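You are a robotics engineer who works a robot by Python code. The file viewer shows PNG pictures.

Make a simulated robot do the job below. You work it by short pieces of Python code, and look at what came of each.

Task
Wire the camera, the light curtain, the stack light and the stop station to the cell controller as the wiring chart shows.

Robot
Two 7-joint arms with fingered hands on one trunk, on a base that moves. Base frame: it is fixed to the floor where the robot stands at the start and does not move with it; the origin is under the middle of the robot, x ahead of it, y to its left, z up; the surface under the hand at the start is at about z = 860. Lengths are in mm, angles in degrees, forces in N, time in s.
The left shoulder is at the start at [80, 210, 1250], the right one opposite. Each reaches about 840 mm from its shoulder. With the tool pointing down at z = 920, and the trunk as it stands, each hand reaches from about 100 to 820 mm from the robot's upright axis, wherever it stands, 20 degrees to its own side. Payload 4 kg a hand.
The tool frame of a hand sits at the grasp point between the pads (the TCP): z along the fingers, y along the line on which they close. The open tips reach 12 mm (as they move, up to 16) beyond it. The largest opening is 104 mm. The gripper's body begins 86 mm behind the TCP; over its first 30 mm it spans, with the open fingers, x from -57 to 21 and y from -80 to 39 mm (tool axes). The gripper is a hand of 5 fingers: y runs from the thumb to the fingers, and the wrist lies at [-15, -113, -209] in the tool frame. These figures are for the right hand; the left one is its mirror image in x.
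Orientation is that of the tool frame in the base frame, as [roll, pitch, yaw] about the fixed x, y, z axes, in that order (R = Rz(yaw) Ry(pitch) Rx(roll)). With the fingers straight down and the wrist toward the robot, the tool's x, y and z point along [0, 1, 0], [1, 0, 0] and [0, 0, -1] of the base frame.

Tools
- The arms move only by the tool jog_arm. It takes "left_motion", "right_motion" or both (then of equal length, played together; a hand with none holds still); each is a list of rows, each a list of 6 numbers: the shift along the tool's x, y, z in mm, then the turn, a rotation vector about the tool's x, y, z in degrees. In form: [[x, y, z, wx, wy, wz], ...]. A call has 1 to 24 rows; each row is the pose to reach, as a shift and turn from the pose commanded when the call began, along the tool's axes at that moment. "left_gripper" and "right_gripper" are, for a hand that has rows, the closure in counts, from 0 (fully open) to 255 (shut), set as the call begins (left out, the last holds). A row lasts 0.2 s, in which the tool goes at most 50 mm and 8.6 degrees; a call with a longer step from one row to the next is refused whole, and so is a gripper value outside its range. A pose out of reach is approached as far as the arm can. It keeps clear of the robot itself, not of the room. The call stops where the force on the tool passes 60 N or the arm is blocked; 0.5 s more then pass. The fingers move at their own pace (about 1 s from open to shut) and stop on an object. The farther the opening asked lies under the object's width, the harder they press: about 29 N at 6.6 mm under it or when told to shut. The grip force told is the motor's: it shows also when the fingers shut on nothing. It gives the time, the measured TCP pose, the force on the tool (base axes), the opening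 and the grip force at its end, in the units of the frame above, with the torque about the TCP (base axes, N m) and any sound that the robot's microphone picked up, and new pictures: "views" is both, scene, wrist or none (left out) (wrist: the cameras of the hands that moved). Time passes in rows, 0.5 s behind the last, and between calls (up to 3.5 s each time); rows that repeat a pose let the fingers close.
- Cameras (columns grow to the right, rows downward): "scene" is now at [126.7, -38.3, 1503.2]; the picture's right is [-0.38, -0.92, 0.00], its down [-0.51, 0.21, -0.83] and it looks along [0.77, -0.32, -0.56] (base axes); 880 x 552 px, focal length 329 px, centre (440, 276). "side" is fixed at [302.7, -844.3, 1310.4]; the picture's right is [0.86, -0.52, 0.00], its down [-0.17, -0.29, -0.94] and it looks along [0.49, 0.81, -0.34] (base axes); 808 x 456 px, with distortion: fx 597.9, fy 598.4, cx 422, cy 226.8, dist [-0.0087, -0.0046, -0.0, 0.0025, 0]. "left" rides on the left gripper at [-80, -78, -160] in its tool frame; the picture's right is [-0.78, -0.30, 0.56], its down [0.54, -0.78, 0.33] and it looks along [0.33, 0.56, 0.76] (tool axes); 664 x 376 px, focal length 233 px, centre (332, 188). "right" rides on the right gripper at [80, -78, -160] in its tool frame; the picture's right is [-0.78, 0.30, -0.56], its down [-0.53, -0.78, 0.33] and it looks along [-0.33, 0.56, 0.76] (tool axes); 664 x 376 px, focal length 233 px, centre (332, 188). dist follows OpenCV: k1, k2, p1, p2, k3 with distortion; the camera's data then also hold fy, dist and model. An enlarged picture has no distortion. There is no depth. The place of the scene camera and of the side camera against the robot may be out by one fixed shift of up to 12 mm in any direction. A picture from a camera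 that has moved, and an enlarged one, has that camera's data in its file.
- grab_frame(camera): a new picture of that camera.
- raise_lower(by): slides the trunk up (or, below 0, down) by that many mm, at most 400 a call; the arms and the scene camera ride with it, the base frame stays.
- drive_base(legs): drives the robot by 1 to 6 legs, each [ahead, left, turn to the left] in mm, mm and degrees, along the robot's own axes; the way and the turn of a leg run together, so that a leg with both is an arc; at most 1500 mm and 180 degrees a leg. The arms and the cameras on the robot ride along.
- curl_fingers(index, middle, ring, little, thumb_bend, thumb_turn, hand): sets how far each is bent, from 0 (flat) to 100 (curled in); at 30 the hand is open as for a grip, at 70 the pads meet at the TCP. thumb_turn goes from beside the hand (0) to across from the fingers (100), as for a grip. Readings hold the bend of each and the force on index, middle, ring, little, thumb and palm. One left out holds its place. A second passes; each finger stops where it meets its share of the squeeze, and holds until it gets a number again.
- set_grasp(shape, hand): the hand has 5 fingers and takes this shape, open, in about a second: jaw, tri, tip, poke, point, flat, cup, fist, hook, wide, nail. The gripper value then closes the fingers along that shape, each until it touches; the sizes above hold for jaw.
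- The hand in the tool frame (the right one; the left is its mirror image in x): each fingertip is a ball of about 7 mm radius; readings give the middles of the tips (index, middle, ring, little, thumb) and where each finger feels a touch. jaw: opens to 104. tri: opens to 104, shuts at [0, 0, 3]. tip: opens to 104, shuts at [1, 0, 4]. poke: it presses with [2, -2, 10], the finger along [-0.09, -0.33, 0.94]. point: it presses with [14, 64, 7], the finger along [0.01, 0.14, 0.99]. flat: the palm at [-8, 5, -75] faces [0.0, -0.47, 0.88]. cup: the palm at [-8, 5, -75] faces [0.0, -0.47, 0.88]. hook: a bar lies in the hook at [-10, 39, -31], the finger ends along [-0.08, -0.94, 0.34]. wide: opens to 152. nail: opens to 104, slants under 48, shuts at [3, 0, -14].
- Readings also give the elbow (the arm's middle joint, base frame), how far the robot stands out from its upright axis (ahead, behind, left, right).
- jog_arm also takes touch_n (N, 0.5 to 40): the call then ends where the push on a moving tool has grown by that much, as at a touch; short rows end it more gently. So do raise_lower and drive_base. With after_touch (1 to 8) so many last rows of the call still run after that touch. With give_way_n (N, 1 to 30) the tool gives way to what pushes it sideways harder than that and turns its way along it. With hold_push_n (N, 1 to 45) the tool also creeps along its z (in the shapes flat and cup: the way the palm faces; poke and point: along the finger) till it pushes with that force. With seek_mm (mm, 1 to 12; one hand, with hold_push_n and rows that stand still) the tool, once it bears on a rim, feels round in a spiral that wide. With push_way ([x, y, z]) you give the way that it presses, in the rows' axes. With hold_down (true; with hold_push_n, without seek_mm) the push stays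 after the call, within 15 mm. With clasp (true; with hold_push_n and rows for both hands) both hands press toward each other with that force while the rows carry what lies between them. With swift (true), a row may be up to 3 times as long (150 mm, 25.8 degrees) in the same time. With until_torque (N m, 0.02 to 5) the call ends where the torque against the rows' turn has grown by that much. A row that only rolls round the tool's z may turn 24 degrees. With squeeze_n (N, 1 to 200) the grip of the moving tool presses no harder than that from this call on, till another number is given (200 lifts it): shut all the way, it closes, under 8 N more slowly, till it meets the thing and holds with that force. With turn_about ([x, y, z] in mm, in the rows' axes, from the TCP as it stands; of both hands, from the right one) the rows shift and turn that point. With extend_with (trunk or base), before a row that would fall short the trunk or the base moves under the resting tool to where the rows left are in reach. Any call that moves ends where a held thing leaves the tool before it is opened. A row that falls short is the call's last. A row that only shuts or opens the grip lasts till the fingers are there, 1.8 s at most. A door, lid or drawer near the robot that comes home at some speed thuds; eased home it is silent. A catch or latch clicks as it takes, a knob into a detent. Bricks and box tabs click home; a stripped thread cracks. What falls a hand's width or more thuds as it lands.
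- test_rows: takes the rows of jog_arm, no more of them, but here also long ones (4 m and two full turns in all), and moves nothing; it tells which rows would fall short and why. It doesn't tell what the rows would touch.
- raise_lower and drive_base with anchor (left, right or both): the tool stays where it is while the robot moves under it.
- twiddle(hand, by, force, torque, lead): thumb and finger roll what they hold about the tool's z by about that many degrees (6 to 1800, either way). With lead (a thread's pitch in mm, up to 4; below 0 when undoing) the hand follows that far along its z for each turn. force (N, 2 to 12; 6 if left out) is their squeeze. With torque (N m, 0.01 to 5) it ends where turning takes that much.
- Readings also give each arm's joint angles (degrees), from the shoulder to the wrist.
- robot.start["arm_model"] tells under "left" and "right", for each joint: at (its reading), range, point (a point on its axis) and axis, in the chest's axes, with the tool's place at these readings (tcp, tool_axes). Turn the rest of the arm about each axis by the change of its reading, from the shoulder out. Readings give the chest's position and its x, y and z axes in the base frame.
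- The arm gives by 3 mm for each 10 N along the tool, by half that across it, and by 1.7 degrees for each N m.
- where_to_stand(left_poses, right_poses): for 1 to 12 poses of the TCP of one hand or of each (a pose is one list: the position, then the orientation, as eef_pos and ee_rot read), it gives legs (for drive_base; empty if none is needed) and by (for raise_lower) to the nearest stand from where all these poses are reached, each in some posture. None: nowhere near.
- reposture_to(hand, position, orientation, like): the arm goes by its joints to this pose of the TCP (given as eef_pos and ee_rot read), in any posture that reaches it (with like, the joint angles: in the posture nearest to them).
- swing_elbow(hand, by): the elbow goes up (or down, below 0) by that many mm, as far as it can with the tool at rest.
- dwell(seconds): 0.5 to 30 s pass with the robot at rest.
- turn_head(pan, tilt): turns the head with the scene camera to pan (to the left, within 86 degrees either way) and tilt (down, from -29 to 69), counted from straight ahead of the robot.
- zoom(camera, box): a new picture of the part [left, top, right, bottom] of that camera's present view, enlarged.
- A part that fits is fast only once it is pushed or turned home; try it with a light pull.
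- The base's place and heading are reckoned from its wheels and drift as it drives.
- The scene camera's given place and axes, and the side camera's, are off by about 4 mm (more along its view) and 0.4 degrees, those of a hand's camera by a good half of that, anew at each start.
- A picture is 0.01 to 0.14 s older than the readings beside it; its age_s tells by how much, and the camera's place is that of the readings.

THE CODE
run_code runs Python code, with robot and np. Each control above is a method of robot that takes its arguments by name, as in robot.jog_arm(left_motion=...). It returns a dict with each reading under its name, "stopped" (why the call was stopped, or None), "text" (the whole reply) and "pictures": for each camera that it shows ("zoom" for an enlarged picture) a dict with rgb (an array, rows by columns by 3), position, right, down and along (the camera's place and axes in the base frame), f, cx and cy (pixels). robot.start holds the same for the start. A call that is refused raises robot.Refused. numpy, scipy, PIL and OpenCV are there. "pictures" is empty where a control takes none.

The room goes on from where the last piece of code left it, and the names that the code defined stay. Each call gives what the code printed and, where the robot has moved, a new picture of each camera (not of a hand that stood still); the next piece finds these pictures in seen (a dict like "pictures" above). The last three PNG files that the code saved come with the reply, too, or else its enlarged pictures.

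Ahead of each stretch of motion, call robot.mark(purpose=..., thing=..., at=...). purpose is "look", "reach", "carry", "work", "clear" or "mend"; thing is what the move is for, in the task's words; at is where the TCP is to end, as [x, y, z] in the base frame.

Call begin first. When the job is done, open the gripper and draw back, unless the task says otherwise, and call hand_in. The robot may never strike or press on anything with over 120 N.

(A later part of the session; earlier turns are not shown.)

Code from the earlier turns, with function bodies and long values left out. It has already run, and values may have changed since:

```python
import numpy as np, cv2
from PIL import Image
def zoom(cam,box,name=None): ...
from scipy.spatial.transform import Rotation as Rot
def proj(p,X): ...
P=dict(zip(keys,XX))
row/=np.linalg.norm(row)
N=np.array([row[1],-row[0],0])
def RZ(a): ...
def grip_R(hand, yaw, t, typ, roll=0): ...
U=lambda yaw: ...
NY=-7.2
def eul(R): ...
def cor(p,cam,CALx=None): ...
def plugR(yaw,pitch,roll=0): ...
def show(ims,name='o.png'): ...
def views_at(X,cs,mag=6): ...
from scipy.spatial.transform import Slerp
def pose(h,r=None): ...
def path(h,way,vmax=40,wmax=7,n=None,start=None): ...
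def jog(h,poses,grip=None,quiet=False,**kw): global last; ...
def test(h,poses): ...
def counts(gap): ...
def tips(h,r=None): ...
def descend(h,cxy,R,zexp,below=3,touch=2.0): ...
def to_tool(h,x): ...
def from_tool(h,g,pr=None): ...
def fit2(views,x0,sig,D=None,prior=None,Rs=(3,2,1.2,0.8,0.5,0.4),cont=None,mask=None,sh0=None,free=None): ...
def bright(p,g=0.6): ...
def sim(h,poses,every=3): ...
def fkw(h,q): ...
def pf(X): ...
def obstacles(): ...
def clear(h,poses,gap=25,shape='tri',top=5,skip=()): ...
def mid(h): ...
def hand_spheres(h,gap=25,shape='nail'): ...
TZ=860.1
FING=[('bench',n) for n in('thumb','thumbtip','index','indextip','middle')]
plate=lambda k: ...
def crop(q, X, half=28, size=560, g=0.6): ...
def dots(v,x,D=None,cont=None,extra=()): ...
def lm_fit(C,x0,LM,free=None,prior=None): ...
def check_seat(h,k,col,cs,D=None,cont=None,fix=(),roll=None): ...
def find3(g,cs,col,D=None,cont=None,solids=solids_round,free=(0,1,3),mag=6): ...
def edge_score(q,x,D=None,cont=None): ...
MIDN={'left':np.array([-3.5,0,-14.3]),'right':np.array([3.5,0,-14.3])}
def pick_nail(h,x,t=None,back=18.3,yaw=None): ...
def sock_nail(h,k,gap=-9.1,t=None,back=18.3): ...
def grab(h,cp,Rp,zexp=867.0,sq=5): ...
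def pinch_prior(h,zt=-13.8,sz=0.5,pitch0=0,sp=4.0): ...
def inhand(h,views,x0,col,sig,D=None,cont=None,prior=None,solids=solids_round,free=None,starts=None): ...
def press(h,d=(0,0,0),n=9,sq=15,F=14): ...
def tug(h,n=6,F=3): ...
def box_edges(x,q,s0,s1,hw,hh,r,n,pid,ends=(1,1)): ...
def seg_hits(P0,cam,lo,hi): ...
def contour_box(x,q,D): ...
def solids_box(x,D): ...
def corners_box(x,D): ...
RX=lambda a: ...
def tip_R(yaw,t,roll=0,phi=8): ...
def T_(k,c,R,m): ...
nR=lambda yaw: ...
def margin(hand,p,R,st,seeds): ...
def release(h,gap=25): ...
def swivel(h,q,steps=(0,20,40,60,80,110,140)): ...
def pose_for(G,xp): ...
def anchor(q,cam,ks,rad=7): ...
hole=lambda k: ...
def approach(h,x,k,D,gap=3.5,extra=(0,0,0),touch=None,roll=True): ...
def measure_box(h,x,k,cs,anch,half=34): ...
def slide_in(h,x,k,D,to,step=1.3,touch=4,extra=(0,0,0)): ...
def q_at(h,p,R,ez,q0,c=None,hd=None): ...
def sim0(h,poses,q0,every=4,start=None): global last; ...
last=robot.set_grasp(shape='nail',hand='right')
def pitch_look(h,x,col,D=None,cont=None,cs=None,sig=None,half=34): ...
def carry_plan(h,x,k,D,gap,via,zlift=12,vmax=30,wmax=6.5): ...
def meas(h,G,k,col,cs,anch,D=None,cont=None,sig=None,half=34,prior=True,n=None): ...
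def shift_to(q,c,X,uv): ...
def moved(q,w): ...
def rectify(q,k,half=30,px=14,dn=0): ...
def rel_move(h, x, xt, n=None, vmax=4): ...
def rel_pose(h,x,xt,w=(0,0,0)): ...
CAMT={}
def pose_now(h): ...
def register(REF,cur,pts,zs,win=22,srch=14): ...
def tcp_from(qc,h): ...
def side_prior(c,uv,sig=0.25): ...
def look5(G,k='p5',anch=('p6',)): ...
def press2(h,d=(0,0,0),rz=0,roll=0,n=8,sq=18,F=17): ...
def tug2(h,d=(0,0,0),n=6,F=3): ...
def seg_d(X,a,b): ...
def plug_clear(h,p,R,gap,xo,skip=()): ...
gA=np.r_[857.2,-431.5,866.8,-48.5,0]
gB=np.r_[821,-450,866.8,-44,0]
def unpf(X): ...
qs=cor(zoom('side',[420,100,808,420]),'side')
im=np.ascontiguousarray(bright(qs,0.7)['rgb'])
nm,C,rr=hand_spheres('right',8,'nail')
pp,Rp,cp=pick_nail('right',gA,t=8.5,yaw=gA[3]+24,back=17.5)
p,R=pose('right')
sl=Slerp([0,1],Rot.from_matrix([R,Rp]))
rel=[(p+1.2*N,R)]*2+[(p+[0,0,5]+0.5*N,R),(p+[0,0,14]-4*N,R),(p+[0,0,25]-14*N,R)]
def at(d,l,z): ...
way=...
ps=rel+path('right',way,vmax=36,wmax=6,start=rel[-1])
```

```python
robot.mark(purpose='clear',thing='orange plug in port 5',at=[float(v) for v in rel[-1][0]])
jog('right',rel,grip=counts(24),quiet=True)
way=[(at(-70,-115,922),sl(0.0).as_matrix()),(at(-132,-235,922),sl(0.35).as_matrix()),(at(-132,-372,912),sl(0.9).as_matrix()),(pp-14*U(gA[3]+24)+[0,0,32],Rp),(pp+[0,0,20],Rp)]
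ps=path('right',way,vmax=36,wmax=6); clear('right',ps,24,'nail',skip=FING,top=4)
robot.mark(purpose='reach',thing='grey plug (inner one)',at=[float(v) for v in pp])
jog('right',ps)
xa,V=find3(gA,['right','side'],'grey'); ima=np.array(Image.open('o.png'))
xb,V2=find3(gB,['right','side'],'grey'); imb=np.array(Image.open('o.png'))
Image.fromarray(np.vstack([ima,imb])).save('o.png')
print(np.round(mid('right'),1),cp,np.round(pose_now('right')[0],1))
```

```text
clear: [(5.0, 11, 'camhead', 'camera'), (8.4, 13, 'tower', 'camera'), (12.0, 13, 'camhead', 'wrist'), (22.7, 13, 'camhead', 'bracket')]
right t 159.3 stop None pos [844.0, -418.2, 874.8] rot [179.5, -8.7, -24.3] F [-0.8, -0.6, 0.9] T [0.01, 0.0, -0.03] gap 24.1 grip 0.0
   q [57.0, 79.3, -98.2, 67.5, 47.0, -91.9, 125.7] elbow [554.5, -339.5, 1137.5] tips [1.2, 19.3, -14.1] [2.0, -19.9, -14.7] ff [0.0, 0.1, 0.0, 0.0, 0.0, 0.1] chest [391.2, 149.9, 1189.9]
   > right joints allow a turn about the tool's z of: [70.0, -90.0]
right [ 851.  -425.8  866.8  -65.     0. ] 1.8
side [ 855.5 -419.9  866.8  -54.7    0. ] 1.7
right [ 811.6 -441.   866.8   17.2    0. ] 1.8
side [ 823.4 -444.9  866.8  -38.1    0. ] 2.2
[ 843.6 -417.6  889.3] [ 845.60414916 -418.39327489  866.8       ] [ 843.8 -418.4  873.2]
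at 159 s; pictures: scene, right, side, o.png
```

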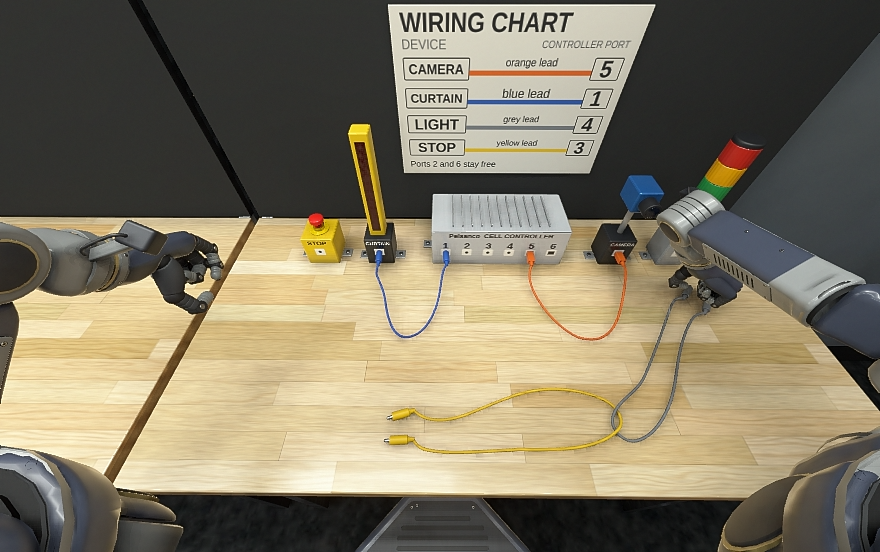

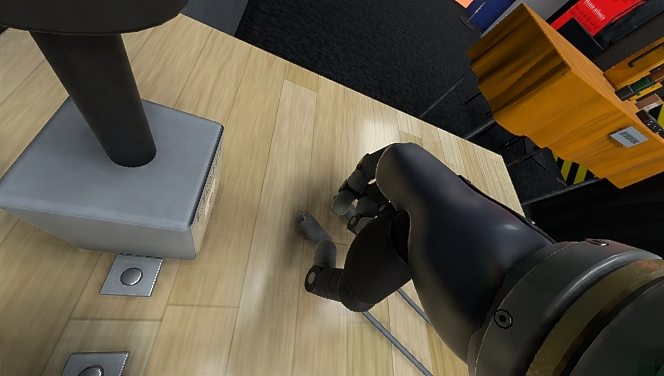

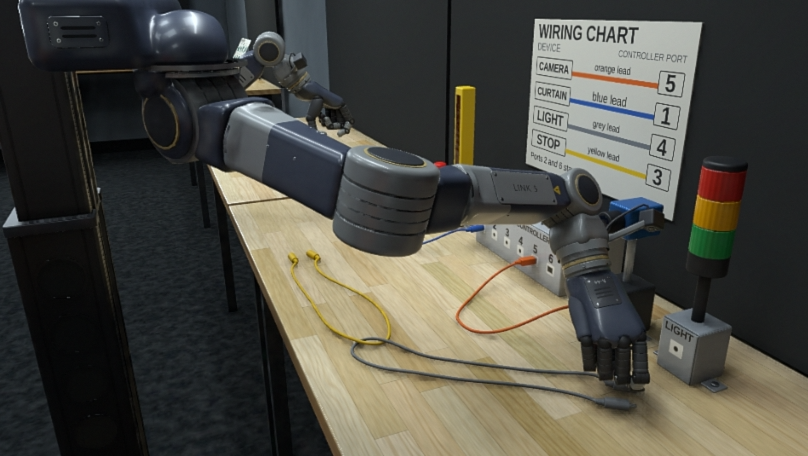

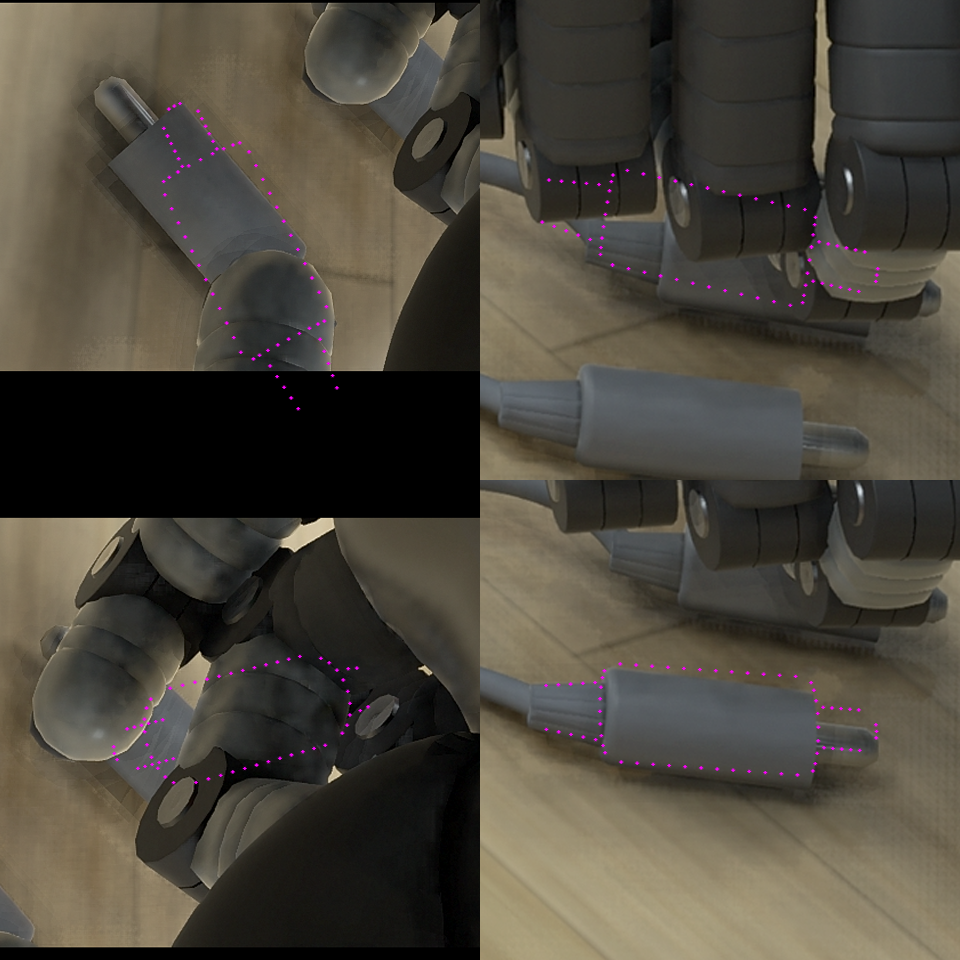

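```python
cr=crop(V[0],xa[0][:3]-12*U(xa[0][3]),half=34,size=480,g=0.8)
x0=lm_fit([cr],gA,[(0,9.1,104,80),(0,0,147,131)],free=(0,1,3)); print(np.round(x0,1))
def rear_mask(back):
    def m(q,pts,ids,_b=back): return np.ones(len(pts))
    return m
def edgefit(q,x0,free=(0,1,3),back=20,prior=None):
    u=plugR(*x0[3:])[:,0]
    mk=lambda q_,pts,ids:((pts-np.array(x0[:3]))@u>-back)*1.0
    x,Vs,sh,sd=fit2([q],x0,[0.02],free=list(free) if free else None,Rs=(1.2,0.8,0.5,0.35),mask=mk,prior=prior); print(np.round(x,1),'sd',np.round(sd,2),'score',round(edge_score(q,x,None,None),1)); return x
gA1=edgefit(V[0],x0,back=24)
Vs_=views_at(gA1[:3]-12*U(gA1[3]),['scene'])
show([dots(crop(V[0],gA1[:3]-12*U(gA1[3]),half=30,size=600,g=0.7),gA1),dots(crop(Vs_[0],gA1[:3]-22*U(gA1[3]),half=60,size=600,g=0.7),gA1)])
```

```text
lm res px [ 1.  1. -1. -1.]
[ 859.4 -430.4  866.8  -49.2    0. ]
[ 859.8 -430.1  866.8  -48.7    0. ] sd [ 0.05  0.06 33.33  0.2  33.33] score 3.4
at 159 s; pictures: o.png
```

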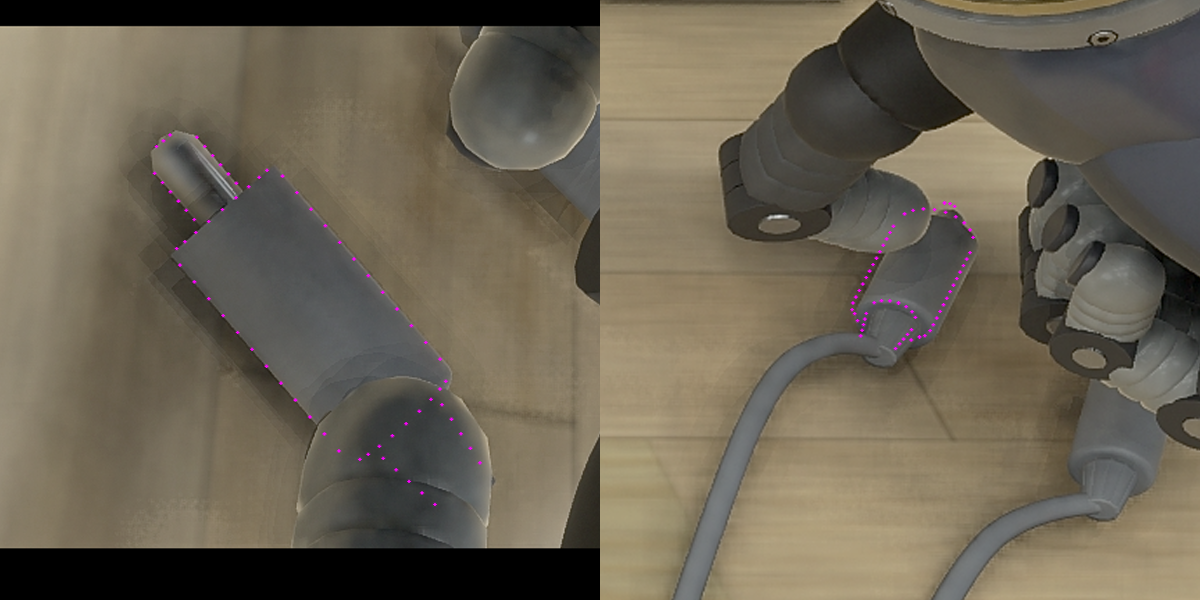

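```python
pp,Rp,cp=pick_nail('right',gA1,t=8.5,yaw=-24.5,back=16.8); cp=cp-1.6*Rp[:,1]
grab('right',cp,Rp,sq=5)
def look_round(h,x0,back=26,starts=((0,0,0),),prior=True,half=30,extra_cs=(),k=None):
    V=views_at(np.array(x0[:3])-10*U(x0[3]),[h]+list(extra_cs)); best=None
    pr=pinch_prior(h,sz=0.8) if prior else None
    for ds,dl,dy in starts:
        xi=np.array(x0,float); c=xi[:3]-17*U(xi[3]); xi[3]+=dy; xi[:3]=c+(17+ds)*U(xi[3])+dl*U(xi[3]+90)
        u=U(xi[3]); tp=tips(h)[[0,4]]
        def mk(q_,pts,ids,xi=xi,u=u):
            uv=proj(q_,pts); ok=(pts-xi[:3])@u>-back
            sc=q_['f']/((xi[:3]-q_['position'])@q_['along'])
            for t_ in tp: ok&=np.linalg.norm(uv-proj(q_,t_),axis=1)>9.5*sc
            return ok*1.0
        x,Vs,sh,sd=fit2(V[:1],xi,[0.02],Rs=(1.5,1.0,0.7,0.45,0.3),mask=mk,prior=pr); s=edge_score(V[0],x,None,None)
        if best is None or s>best[0]: best=(s,x,sd)
    s,x,sd=best; print('fit',np.round(x,1),'score',round(s,1),'sd',np.round(sd,2))
    print('tips in plug frame',[np.round(plugR(*x[3:]).T@(t_-x[:3]),1).tolist() for t_ in tips(h)[[0,4]]])
    show([dots(crop(v,x[:3]-10*U(x[3]),half=half,size=600,g=0.7),x,extra=plate(k) if k else None) for v in V]); return x,V
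m=mid('right'); xg=np.r_[m[:2]+17*U(-32)[:2],866.8,-32,0]
x,V=look_round('right',xg,starts=[(a,b,c) for a in(-2,0,2) for b in(0,) for c in(-12,-6,0,6)],extra_cs=['scene'])
```

```text
right t 162.1 stop stopped in row 11 (right hand): the force on the tool changed by as much as was asked; the commanded pose now lies on the row's line, as far along as the tool got pos [849.1, -416.4, 853.5] rot [180.0, -8.5, -24.8] F [-0.3, -0.7, 0.0] T [0.0, -0.01, -0.04] gap 24.1 grip 0.0
   q [55.2, 76.8, -98.4, 64.1, 45.8, -90.2, 126.1] elbow [561.7, -334.8, 1119.5] tips [1.2, 19.3, -14.1] [2.0, -19.9, -14.7] ff [0.0, 0.0, 0.0, 0.0, 0.0, 0.0] chest [391.2, 149.9, 1189.9]
   > right joints allow a turn about the tool's z of: [60.0, -100.0]
   > stopped in row 11 (right hand): the force on the tool changed by as much as was asked; the commanded pose now lies on the row's line, as far along as the tool got
tips [[ 840.2 -433.5  867.6]
 [ 857.3 -398.3  868.3]]
right t 164.5 stop None pos [849.1, -415.8, 853.3] rot [-179.7, -8.4, -25.0] F [-0.4, -0.1, 3.6] T [0.0, 0.01, -0.02] gap 10.4 grip 5.4
   q [55.2, 76.6, -98.2, 63.9, 45.8, -90.0, 125.8] elbow [561.7, -334.8, 1119.5] tips [2.6, 11.0, -14.1] [2.6, -14.1, -15.8] ff [7.5, 0.1, 0.0, 0.1, 5.1, 0.1] chest [391.0, 150.2, 1189.9]
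   > left_mean force: [-0.18, -0.09, -0.03]
   > right_mean force: [0.24, 0.05, 3.62]
   > right_touch: [[4.1, 7.9, -11.9], -, -, -, [0.8, -8.5, -14.7]]
   > right joints allow a turn about the tool's z of: [60.0, -100.0]
fit [ 865.8 -425.9  869.   -38.8    1.5] score 3.6 sd [0.19 0.15 0.39 0.72 1.2 ]
tips in plug frame [[-16.2, -13.3, -1.0], [-22.4, 11.0, 1.0]]
Traceback (most recent call last):
  File "code130", line 20, in <module>
    x,V=look_round('right',xg,starts=[(a,b,c) for a in(-2,0,2) for b in(0,) for c in(-12,-6,0,6)],extra_cs=['scene'])
        ~~~~~~~~~~^^^^^^^^^^^^^^^^^^^^^^^^^^^^^^^^^^^^^^^^^^^^^^^^^^^^^^^^^^^^^^^^^^^^^^^^^^^^^^^^^^^^^^^^^^^^^^^^^^^
  File "code130", line 18, in look_round
    show([dots(crop(v,x[:3]-10*U(x[3]),half=half,size=600,g=0.7),x,extra=plate(k) if k else None) for v in V]); return x,V
          ~~~~^^^^^^^^^^^^^^^^^^^^^^^^^^^^^^^^^^^^^^^^^^^^^^^^^^^^^^^^^^^^^^^^^^^^^^^^^^^^^^^^^^^
  File "code53", line 12, in dots
    for X in extra: cv2.drawMarker(im,tuple(int(t) for t in np.round(proj(v,X)-0.5)),(0,255,0),cv2.MARKER_CROSS,9,1)
             ^^^^^
TypeError: 'NoneType' object is not iterable
at 165 s; pictures: scene, right, side, 760_zoom.png, 762_zoom.png
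```

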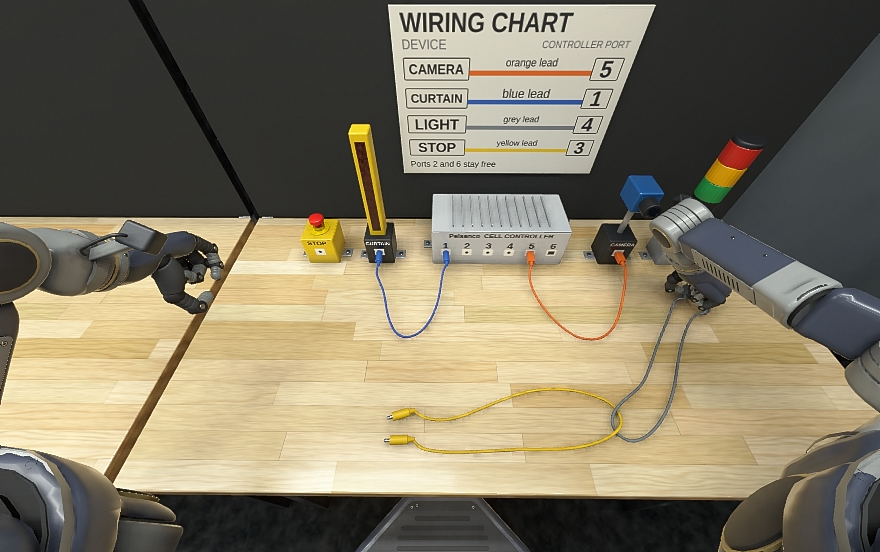

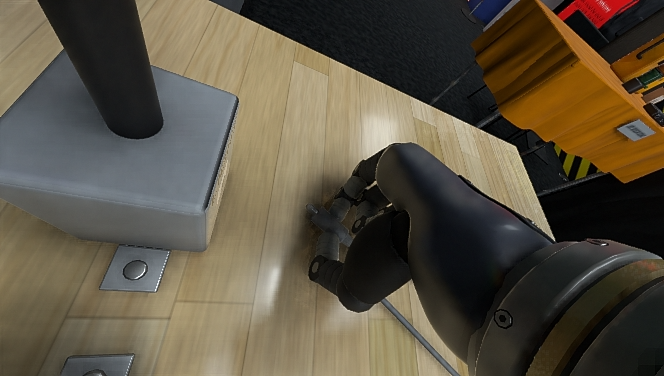

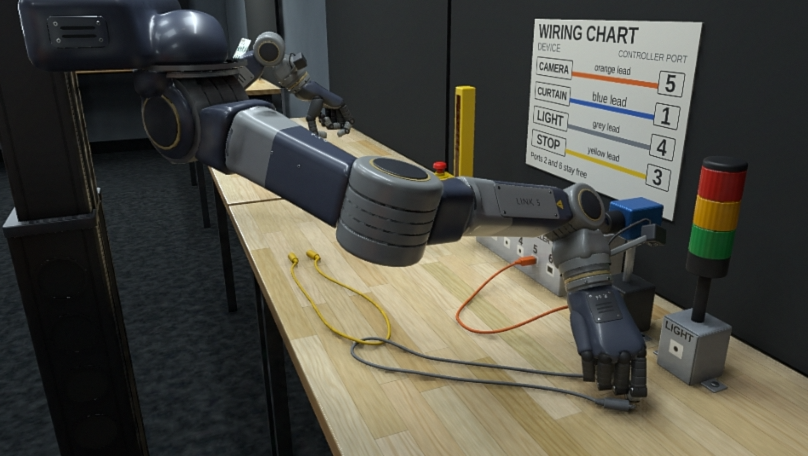

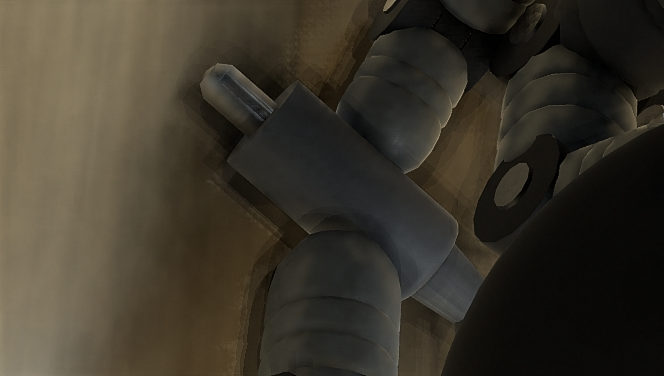

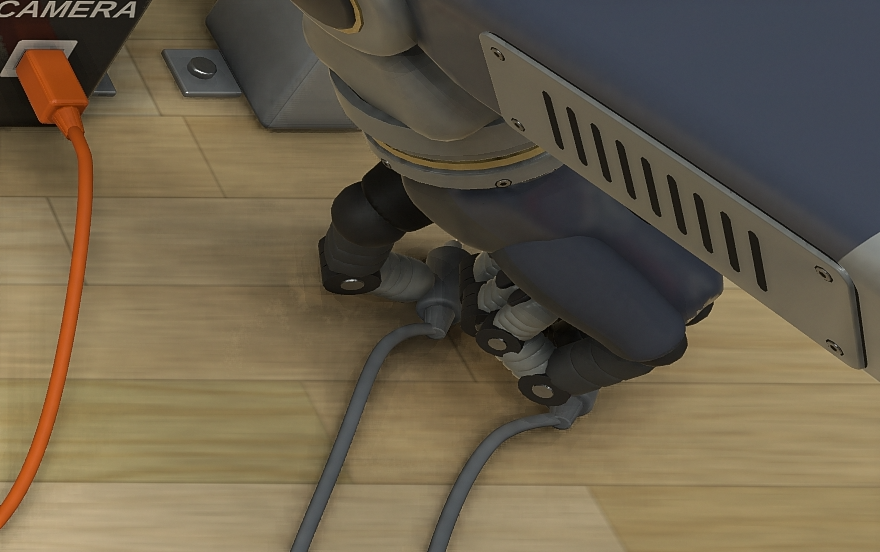

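```python
_dots=dots
def dots(v,x,D=None,cont=None,extra=()): return _dots(v,x,D=D,cont=cont,extra=() if extra is None else extra)
xg=np.r_[865.8,-425.9,868,-38.8,0]; G=to_tool('right',xg)
p,R=pose('right'); d0=pf(np.array([p]))[0]; print(d0)
R1=RZ(8)@R
ps=[(p+[0,0,3],R),(p+[0,0,9]-2*N,R)]
ps+=path('right',[(p-32*N+4*row+[0,0,14],RZ(1)@R),(p-68*N+48*row+[0,0,14],R1)],vmax=22,wmax=4,start=ps[-1])
clear('right',ps,12,'nail',skip=FING,top=4); print(len(ps))
robot.mark(purpose='carry',thing='grey plug to controller port 4',at=[float(v) for v in sock_nail('right','p4')[0]])
jog('right',ps,grip=255,squeeze_n=9)
xg=from_tool('right',G)[:5]
x,V=look_round('right',xg,starts=[(a,0,c) for a in(-1.5,1.5) for c in(0,5,10)],extra_cs=['scene'])
print('hand yaw',eul(pose('right')[1]))
```

```text
[ -79.31382331 -411.50344359   -6.8       ]
clear: [(4.7, 0, 'camhead', 'wrist'), (4.7, 5, 'camhead', 'camera'), (8.8, 0, 'tower', 'camera'), (19.9, 0, 'camhead', 'bracket')]
9
right t 166.7 stop None pos [787.8, -359.7, 865.0] rot [-179.5, -8.3, -16.9] F [0.0, -0.1, 0.6] T [0.02, 0.02, 0.0] gap 8.4 grip 8.8
   q [67.6, 76.3, -101.6, 90.6, 42.3, -95.4, 130.4] elbow [502.3, -353.7, 1125.1] tips [3.3, 9.8, -13.5] [1.9, -14.2, -14.7] ff [7.2, 0.1, 0.0, 0.0, 7.2, 0.0] chest [389.9, 150.1, 1192.4]
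   > right_touch: [[3.7, 6.1, -13.4], -, -, -, [1.0, -7.9, -14.1]]
   > right joints allow a turn about the tool's z of: [70.0, -100.0]
fit [ 805.7 -367.5  879.1  -27.9   -1.4] score 3.2 sd [0.24 0.36 0.82 0.9  1.48]
tips in plug frame [[-16.3, -11.0, -0.8], [-22.4, 12.2, 0.3]]
hand yaw [-179.5   -8.3  -16.9]
at 167 s; pictures: scene, right, side, o.png
```

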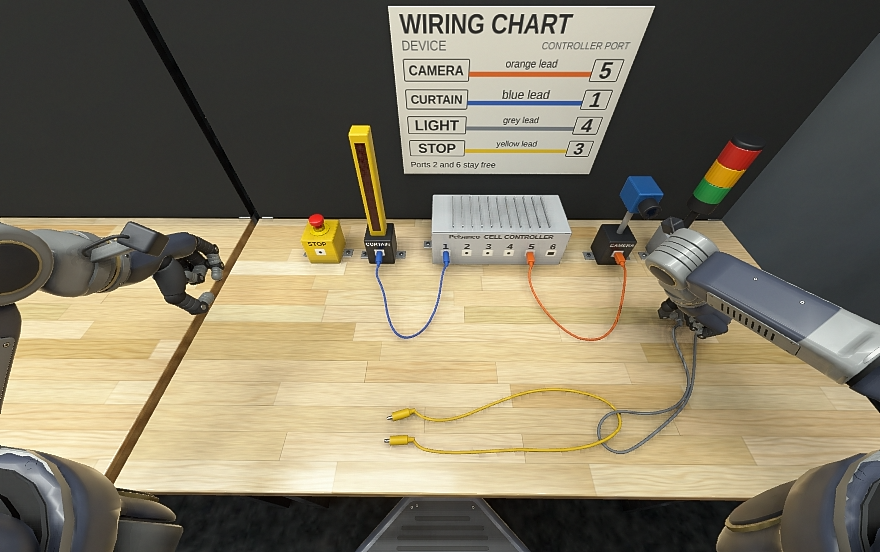

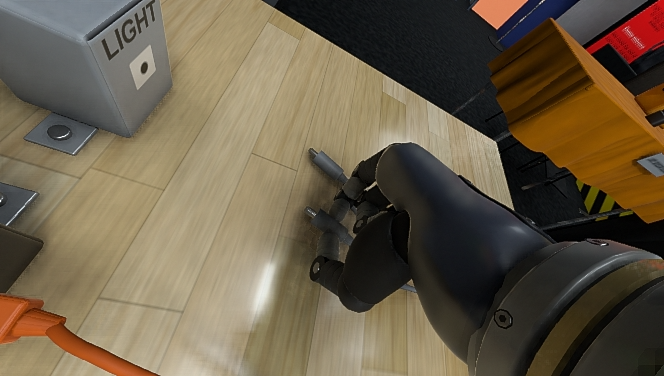

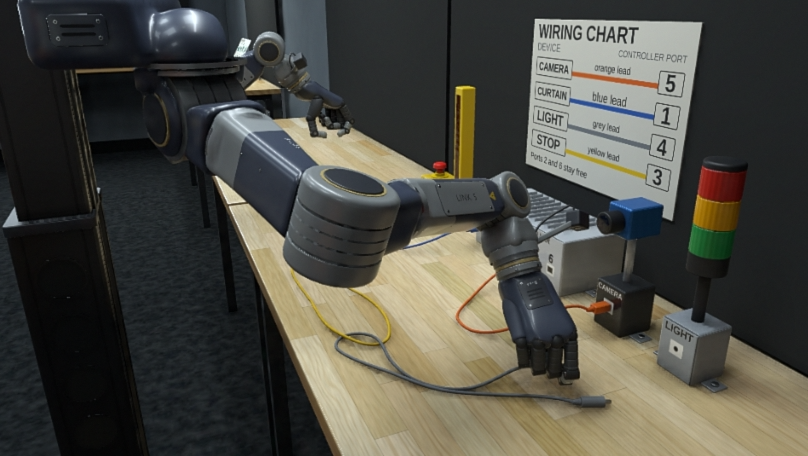

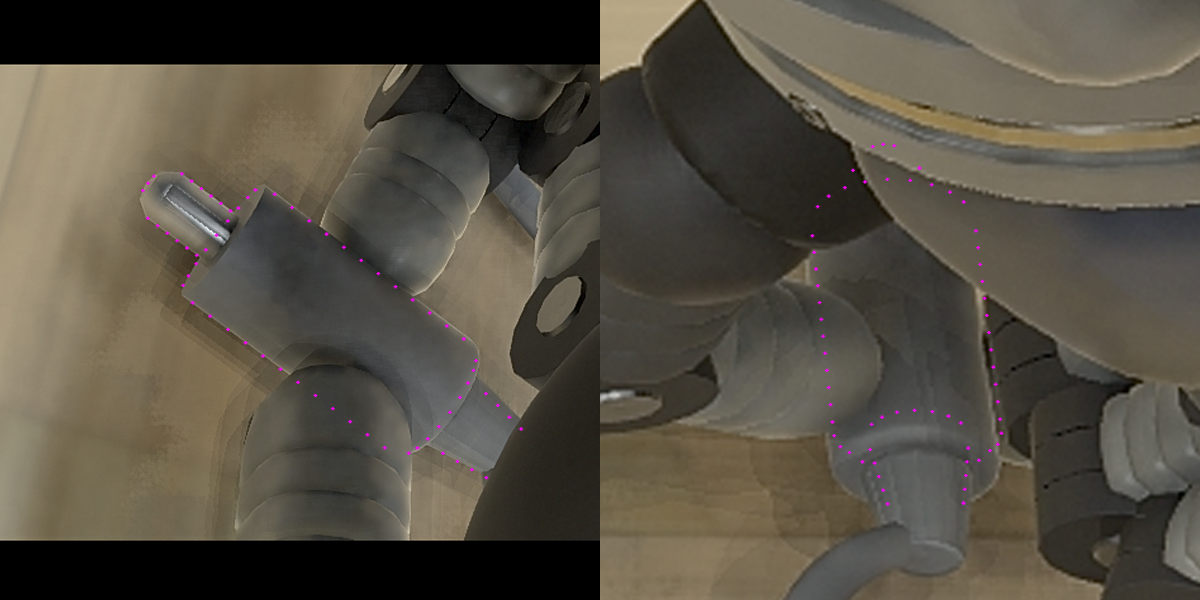

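```python
robot.mark(purpose='reach',thing='grey plug (grip it square)',at=[float(v) for v in pose('right')[0]-[0,0,12]])
p,R=pose('right'); m=mid('right')
descend('right',m,R,867.5,below=3,touch=1.5)
p,R=pose('right'); m=mid('right'); off=R.T@(m-p); ps=[(p+[0,0,0.3],R)]
for f in(0.3,0.7,1):
    Rn=RZ(-11.5*f)@R; ps.append((m+[0,0,0.6]+f*1.0*U(-28)-Rn@off,Rn))
jog('right',ps,grip=counts(20))
xg=x.copy(); xg[2]=866.8; xg[4]=0
x,V=look_round('right',xg,starts=[(a,b,c) for a in(-2,0,2) for b in(-1.5,1.5) for c in(-5,0,5)],extra_cs=['scene'])
print('hand',eul(pose('right')[1]))
```

```text
right t 169.3 stop stopped in row 10 (right hand): the force on the tool changed by as much as was asked; the commanded pose now lies on the row's line, as far along as the tool got pos [788.4, -359.1, 853.3] rot [-179.5, -8.3, -16.9] F [0.3, -0.5, -0.8] T [0.0, 0.01, -0.02] gap 8.4 grip 9.0
   q [67.3, 76.3, -103.1, 89.9, 42.5, -94.0, 131.3] elbow [501.7, -353.0, 1123.5] tips [3.3, 9.8, -13.5] [1.9, -14.2, -14.7] ff [7.6, 0.1, 0.0, 0.1, 7.5, 0.0] chest [390.1, 151.1, 1188.2]
   > right_touch: [[4.0, 5.8, -13.9], -, -, -, [1.0, -7.9, -14.1]]
   > right joints allow a turn about the tool's z of: [70.0, -110.0]
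   > stopped in row 10 (right hand): the force on the tool changed by as much as was asked; the commanded pose now lies on the row's line, as far along as the tool got
tips [[ 786.8 -369.   867. ]
 [ 792.2 -345.6  868.2]]
right t 171.2 stop None pos [788.5, -359.6, 852.9] rot [-179.8, -8.3, -28.2] F [-0.1, 0.1, 1.0] T [-0.03, -0.04, 0.0] gap 20.9 grip 0.0
   q [63.1, 74.2, -99.8, 84.5, 44.1, -101.0, 138.4] elbow [520.6, -346.4, 1111.3] tips [2.8, 16.9, -13.2] [1.8, -18.0, -15.3] ff [0.0, 0.1, 0.0, 0.0, 1.1, 0.0] chest [390.2, 151.2, 1188.2]
   > right_touch: [-, -, -, -, [-1.6, -21.6, -8.1]]
   > right joints allow a turn about the tool's z of: [60.0, -120.0]
fit [ 807.3 -371.   866.4  -33.6   -1.5] score 1.9 sd [0.54 0.56 1.4  1.75 3.55]
tips in plug frame [[-19.5, -17.7, -0.7], [-24.2, 16.9, 1.3]]
hand [-179.8   -8.3  -28.2]
at 171 s; pictures: scene, right, side, o.png
```

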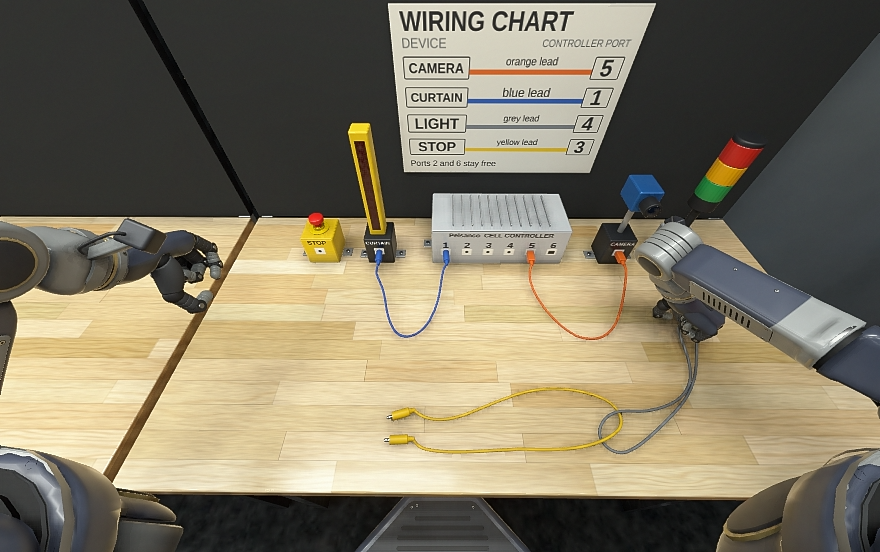

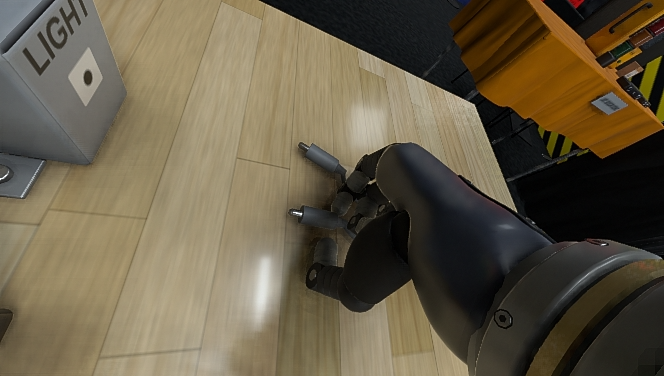

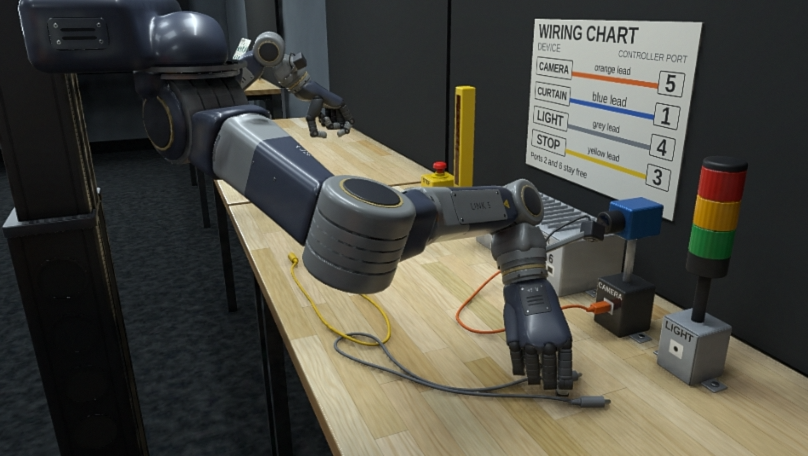

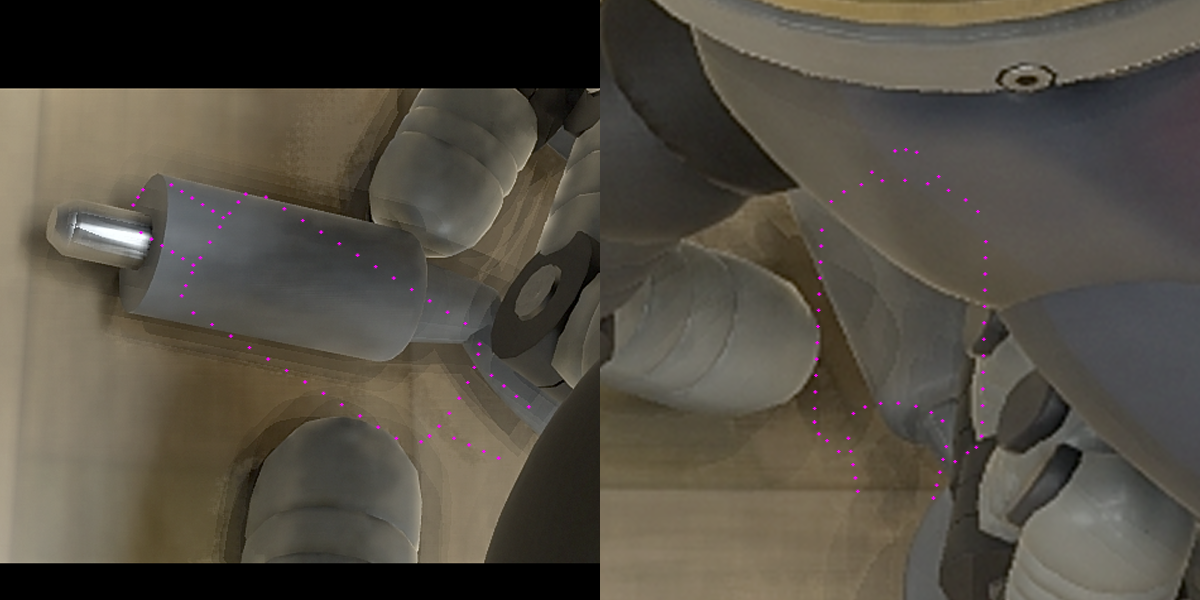

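```python
cr=crop(V[0],x[:3]-10*U(x[3]),half=30,size=600,g=0.7)
x0=lm_fit([cr],np.r_[x[:2],866.8,-12,0],[(0,9.1,50,222),(0,0,143,244),(0,-27.7,406,296)],free=(0,1,3)); print(np.round(x0,1))
x1=edgefit(V[0],x0,back=27.5)
show([dots(crop(V[0],x1[:3]-12*U(x1[3]),half=30,size=600,g=0.7),x1)])
print([np.round(plugR(*x1[3:]).T@(t_-x1[:3]),1).tolist() for t_ in tips('right')[[0,4]]],np.round(pose_now('right')[0]-pose('right')[0],1))
```

```text
lm res px [ 4.  2.  1. -1. -6.  0.]
[ 815.  -371.3  866.8  -11.5    0. ]
[ 815.1 -371.3  866.8  -11.7    0. ] sd [ 0.08  0.05 33.33  0.2  33.33] score 3.3
[[-32.4, -10.5, -0.5], [-23.7, 23.4, 1.6]] [ 0.6 -1.7 -1.2]
at 171 s; pictures: o.png
```

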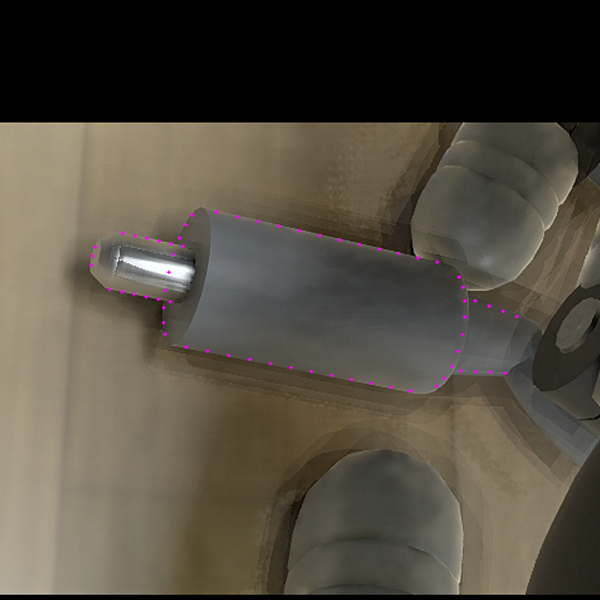

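```python
CAMT['right']=(np.array([80.,-78,-160]),CAMT['right'][1]); CAMT['left']=(np.array([-80.,-78,-160]),CAMT['left'][1])
def sync(h):
    global last
    p,R=pose_now(h); last=dict(last); last[h+'_eef_pos']=[float(v) for v in p]; last[h+'_ee_rot']=[float(v) for v in eul(R)]
sync('right')
print([np.round(plugR(*x1[3:]).T@(t_-x1[:3]),1).tolist() for t_ in tips('right')[[0,4]]])
p,R=pose('right'); m=mid('right'); off=R.T@(m-p); Rt=grip_R('right',x1[3]-0.5,9,'I'); sl=Slerp([0,1],Rot.from_matrix([R,Rt]))
u=U(x1[3]); l=U(x1[3]+90); mt=x1[:3]-18.3*u+1.8*l; mt[2]=m[2]+0.3; ps=[]
for f,g in((0.15,0.45),(0.4,0.9),(0.7,1),(0.92,1),(1,1)):
    d=mt-m; Rn=sl(f).as_matrix(); ps.append((m+f*(d@u)*u+g*(d@l)*l+[0,0,0.5 if f<1 else 0.3]-Rn@off,Rn))
for pq,Rq in ps: print(np.round(plugR(*x1[3:]).T@(pq+Rq@np.array(last['right_fingertips'][0])-x1[:3]),1),end=' ')
clear('right',ps,20,'nail',skip=FING,top=3)
jog('right',ps); sync('right')
V=views_at(x1[:3]-10*u,['right']); x2=edgefit(V[0],x1,back=16)
show([dots(crop(V[0],x2[:3]-12*U(x2[3]),half=30,size=600,g=0.7),x2)])
print([np.round(plugR(*x2[3:]).T@(t_-x2[:3]),1).tolist() for t_ in tips('right')[[0,4]]])
```

```text
[[-31.3, -11.6, -0.7], [-22.6, 22.2, 1.3]]
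[-29.3 -13.4  -0.2] [-25.9 -15.1  -0.2] [-21.9 -15.6  -0.2] [-18.9 -15.7  -0.2] [-17.8 -15.7  -0.4] clear: [(8.4, 0, 'camhead', 'camera'), (57.1, 0, 'campole', 'camera'), (60.3, 0, 'camhead', 'bracket')]
right t 172.8 stop None pos [796.3, -364.7, 852.9] rot [-179.7, -9.1, -12.3] F [-0.2, -0.5, -0.3] T [0.01, 0.0, 0.02] gap 21.0 grip 0.1
   q [68.4, 76.6, -103.7, 90.1, 40.7, -90.3, 127.6] elbow [499.2, -356.8, 1123.8] tips [2.8, 16.9, -13.2] [1.8, -18.0, -15.3] ff [0.1, 0.0, 0.1, 0.0, 0.0, 0.0] chest [390.2, 151.1, 1188.6]
   > right joints allow a turn about the tool's z of: [80.0, -110.0]
[ 814.  -371.   866.8   -4.4    0. ] sd [ 0.11  0.07 33.33  0.44 33.33] score 2.6
[[-19.8, -13.9, -0.6], [-16.4, 20.9, 1.6]]
at 173 s; pictures: scene, right, side, o.png
```

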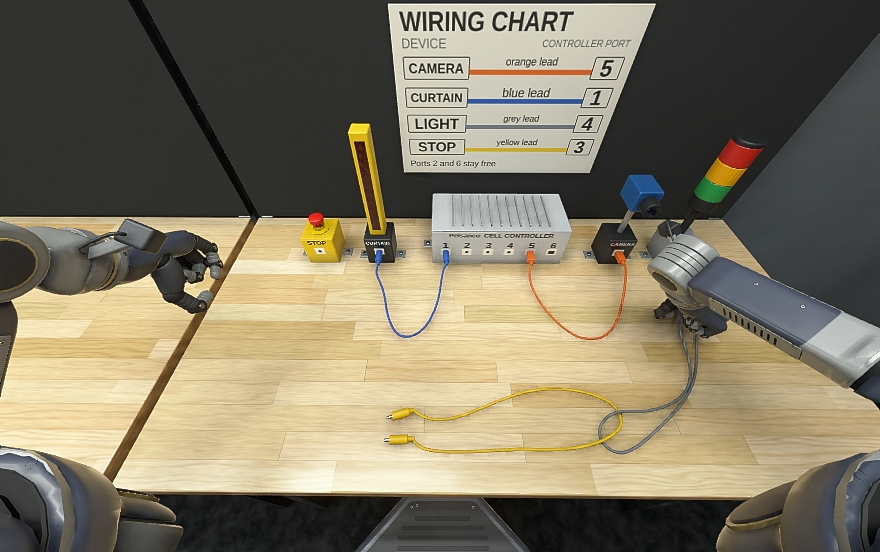

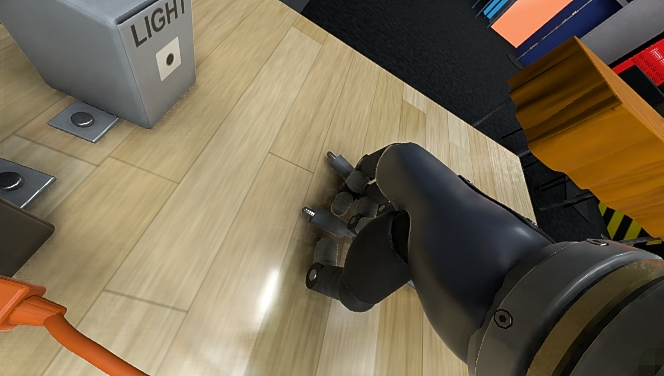

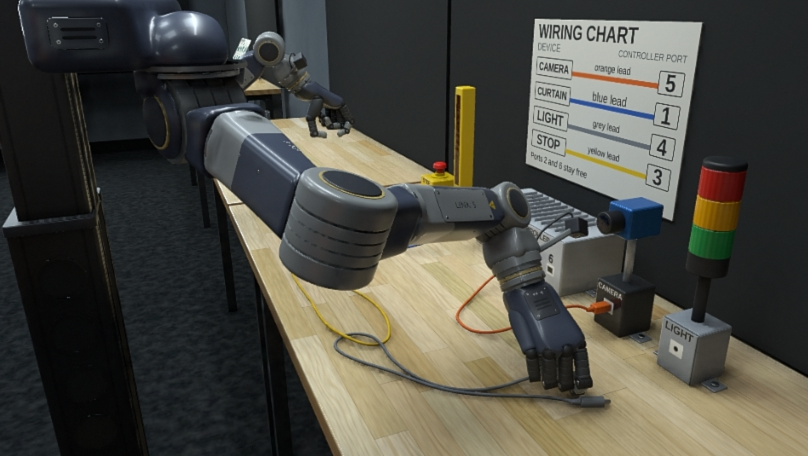

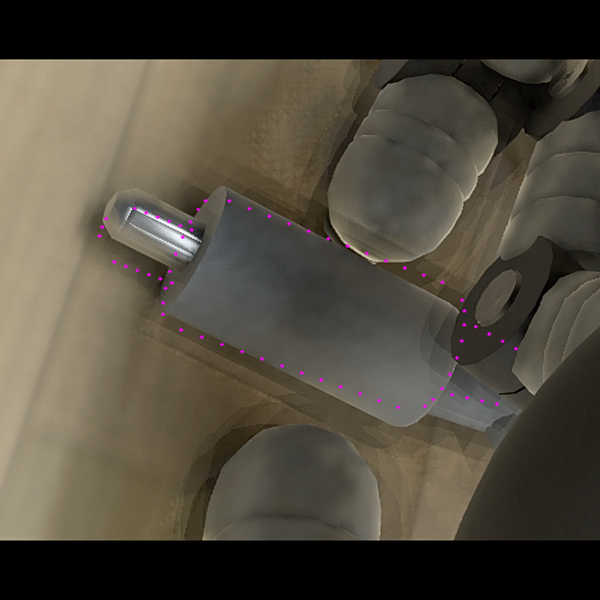

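```python
cr=crop(V[0],x2[:3]-12*U(x2[3]),half=30,size=600,g=0.7)
x0=lm_fit([cr],x1,[(0,9.1,107,208),(0,0,193,252),(0,-27.7,428,367)],free=(0,1,3)); print(np.round(x0,1))
x2=edgefit(V[0],x0,back=27)
show([dots(crop(V[0],x2[:3]-12*U(x2[3]),half=30,size=600,g=0.7),x2)])
print([np.round(plugR(*x2[3:]).T@(t_-x2[:3]),1).tolist() for t_ in tips('right')[[0,4]]])
```

```text
lm res px [ 1.  1. -3. -2.  2.  1.]
[ 814.2 -372.   866.8  -10.7    0. ]
[ 814.1 -372.4  866.8  -11.6    0. ] sd [ 0.06  0.05 33.33  0.19 33.33] score 3.5
[[-18.3, -15.0, -0.6], [-19.3, 19.9, 1.6]]
at 173 s; pictures: o.png
```

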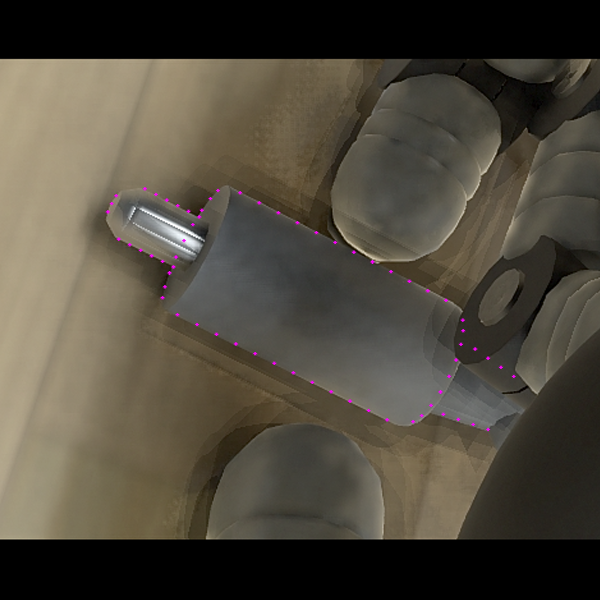

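```python
p,R=pose('right'); l=U(x2[3]+90)
jog('right',[(p-1.0*l*min(1,(i+1)/2)-[0,0,0.5],R) for i in range(5)],grip=255,squeeze_n=5,hold_push_n=3); sync('right')
x,V=look_round('right',x2,starts=[(0,b,c) for b in(0,1.5) for c in(-3,0,3)])
```

```text
right t 175.2 stop None pos [798.1, -366.3, 853.3] rot [-179.9, -9.1, -12.1] F [1.2, 1.4, 3.4] T [-0.01, 0.0, 0.02] gap 10.1 grip 5.5
   q [68.4, 76.3, -103.8, 89.7, 40.4, -89.9, 127.4] elbow [499.1, -355.0, 1124.8] tips [3.3, 11.0, -13.9] [2.7, -13.1, -15.7] ff [6.0, 0.0, 0.0, 0.2, 6.3, 0.0] chest [389.1, 152.5, 1189.1]
   > left_mean force: [0.04, 0.17, 0.18]
   > right_mean force: [0.62, 0.93, 2.99]
   > right_touch: [[2.9, 7.1, -13.7], -, -, -, [1.9, -8.2, -13.4]]
   > right joints allow a turn about the tool's z of: [80.0, -310.0]
fit [ 815.5 -368.4  867.3   -8.5    4.1] score 3.1 sd [0.22 0.37 0.85 0.73 1.33]
tips in plug frame [[-18.4, -11.6, -0.3], [-17.6, 12.5, 1.5]]
at 175 s; pictures: scene, right, side, o.png
```

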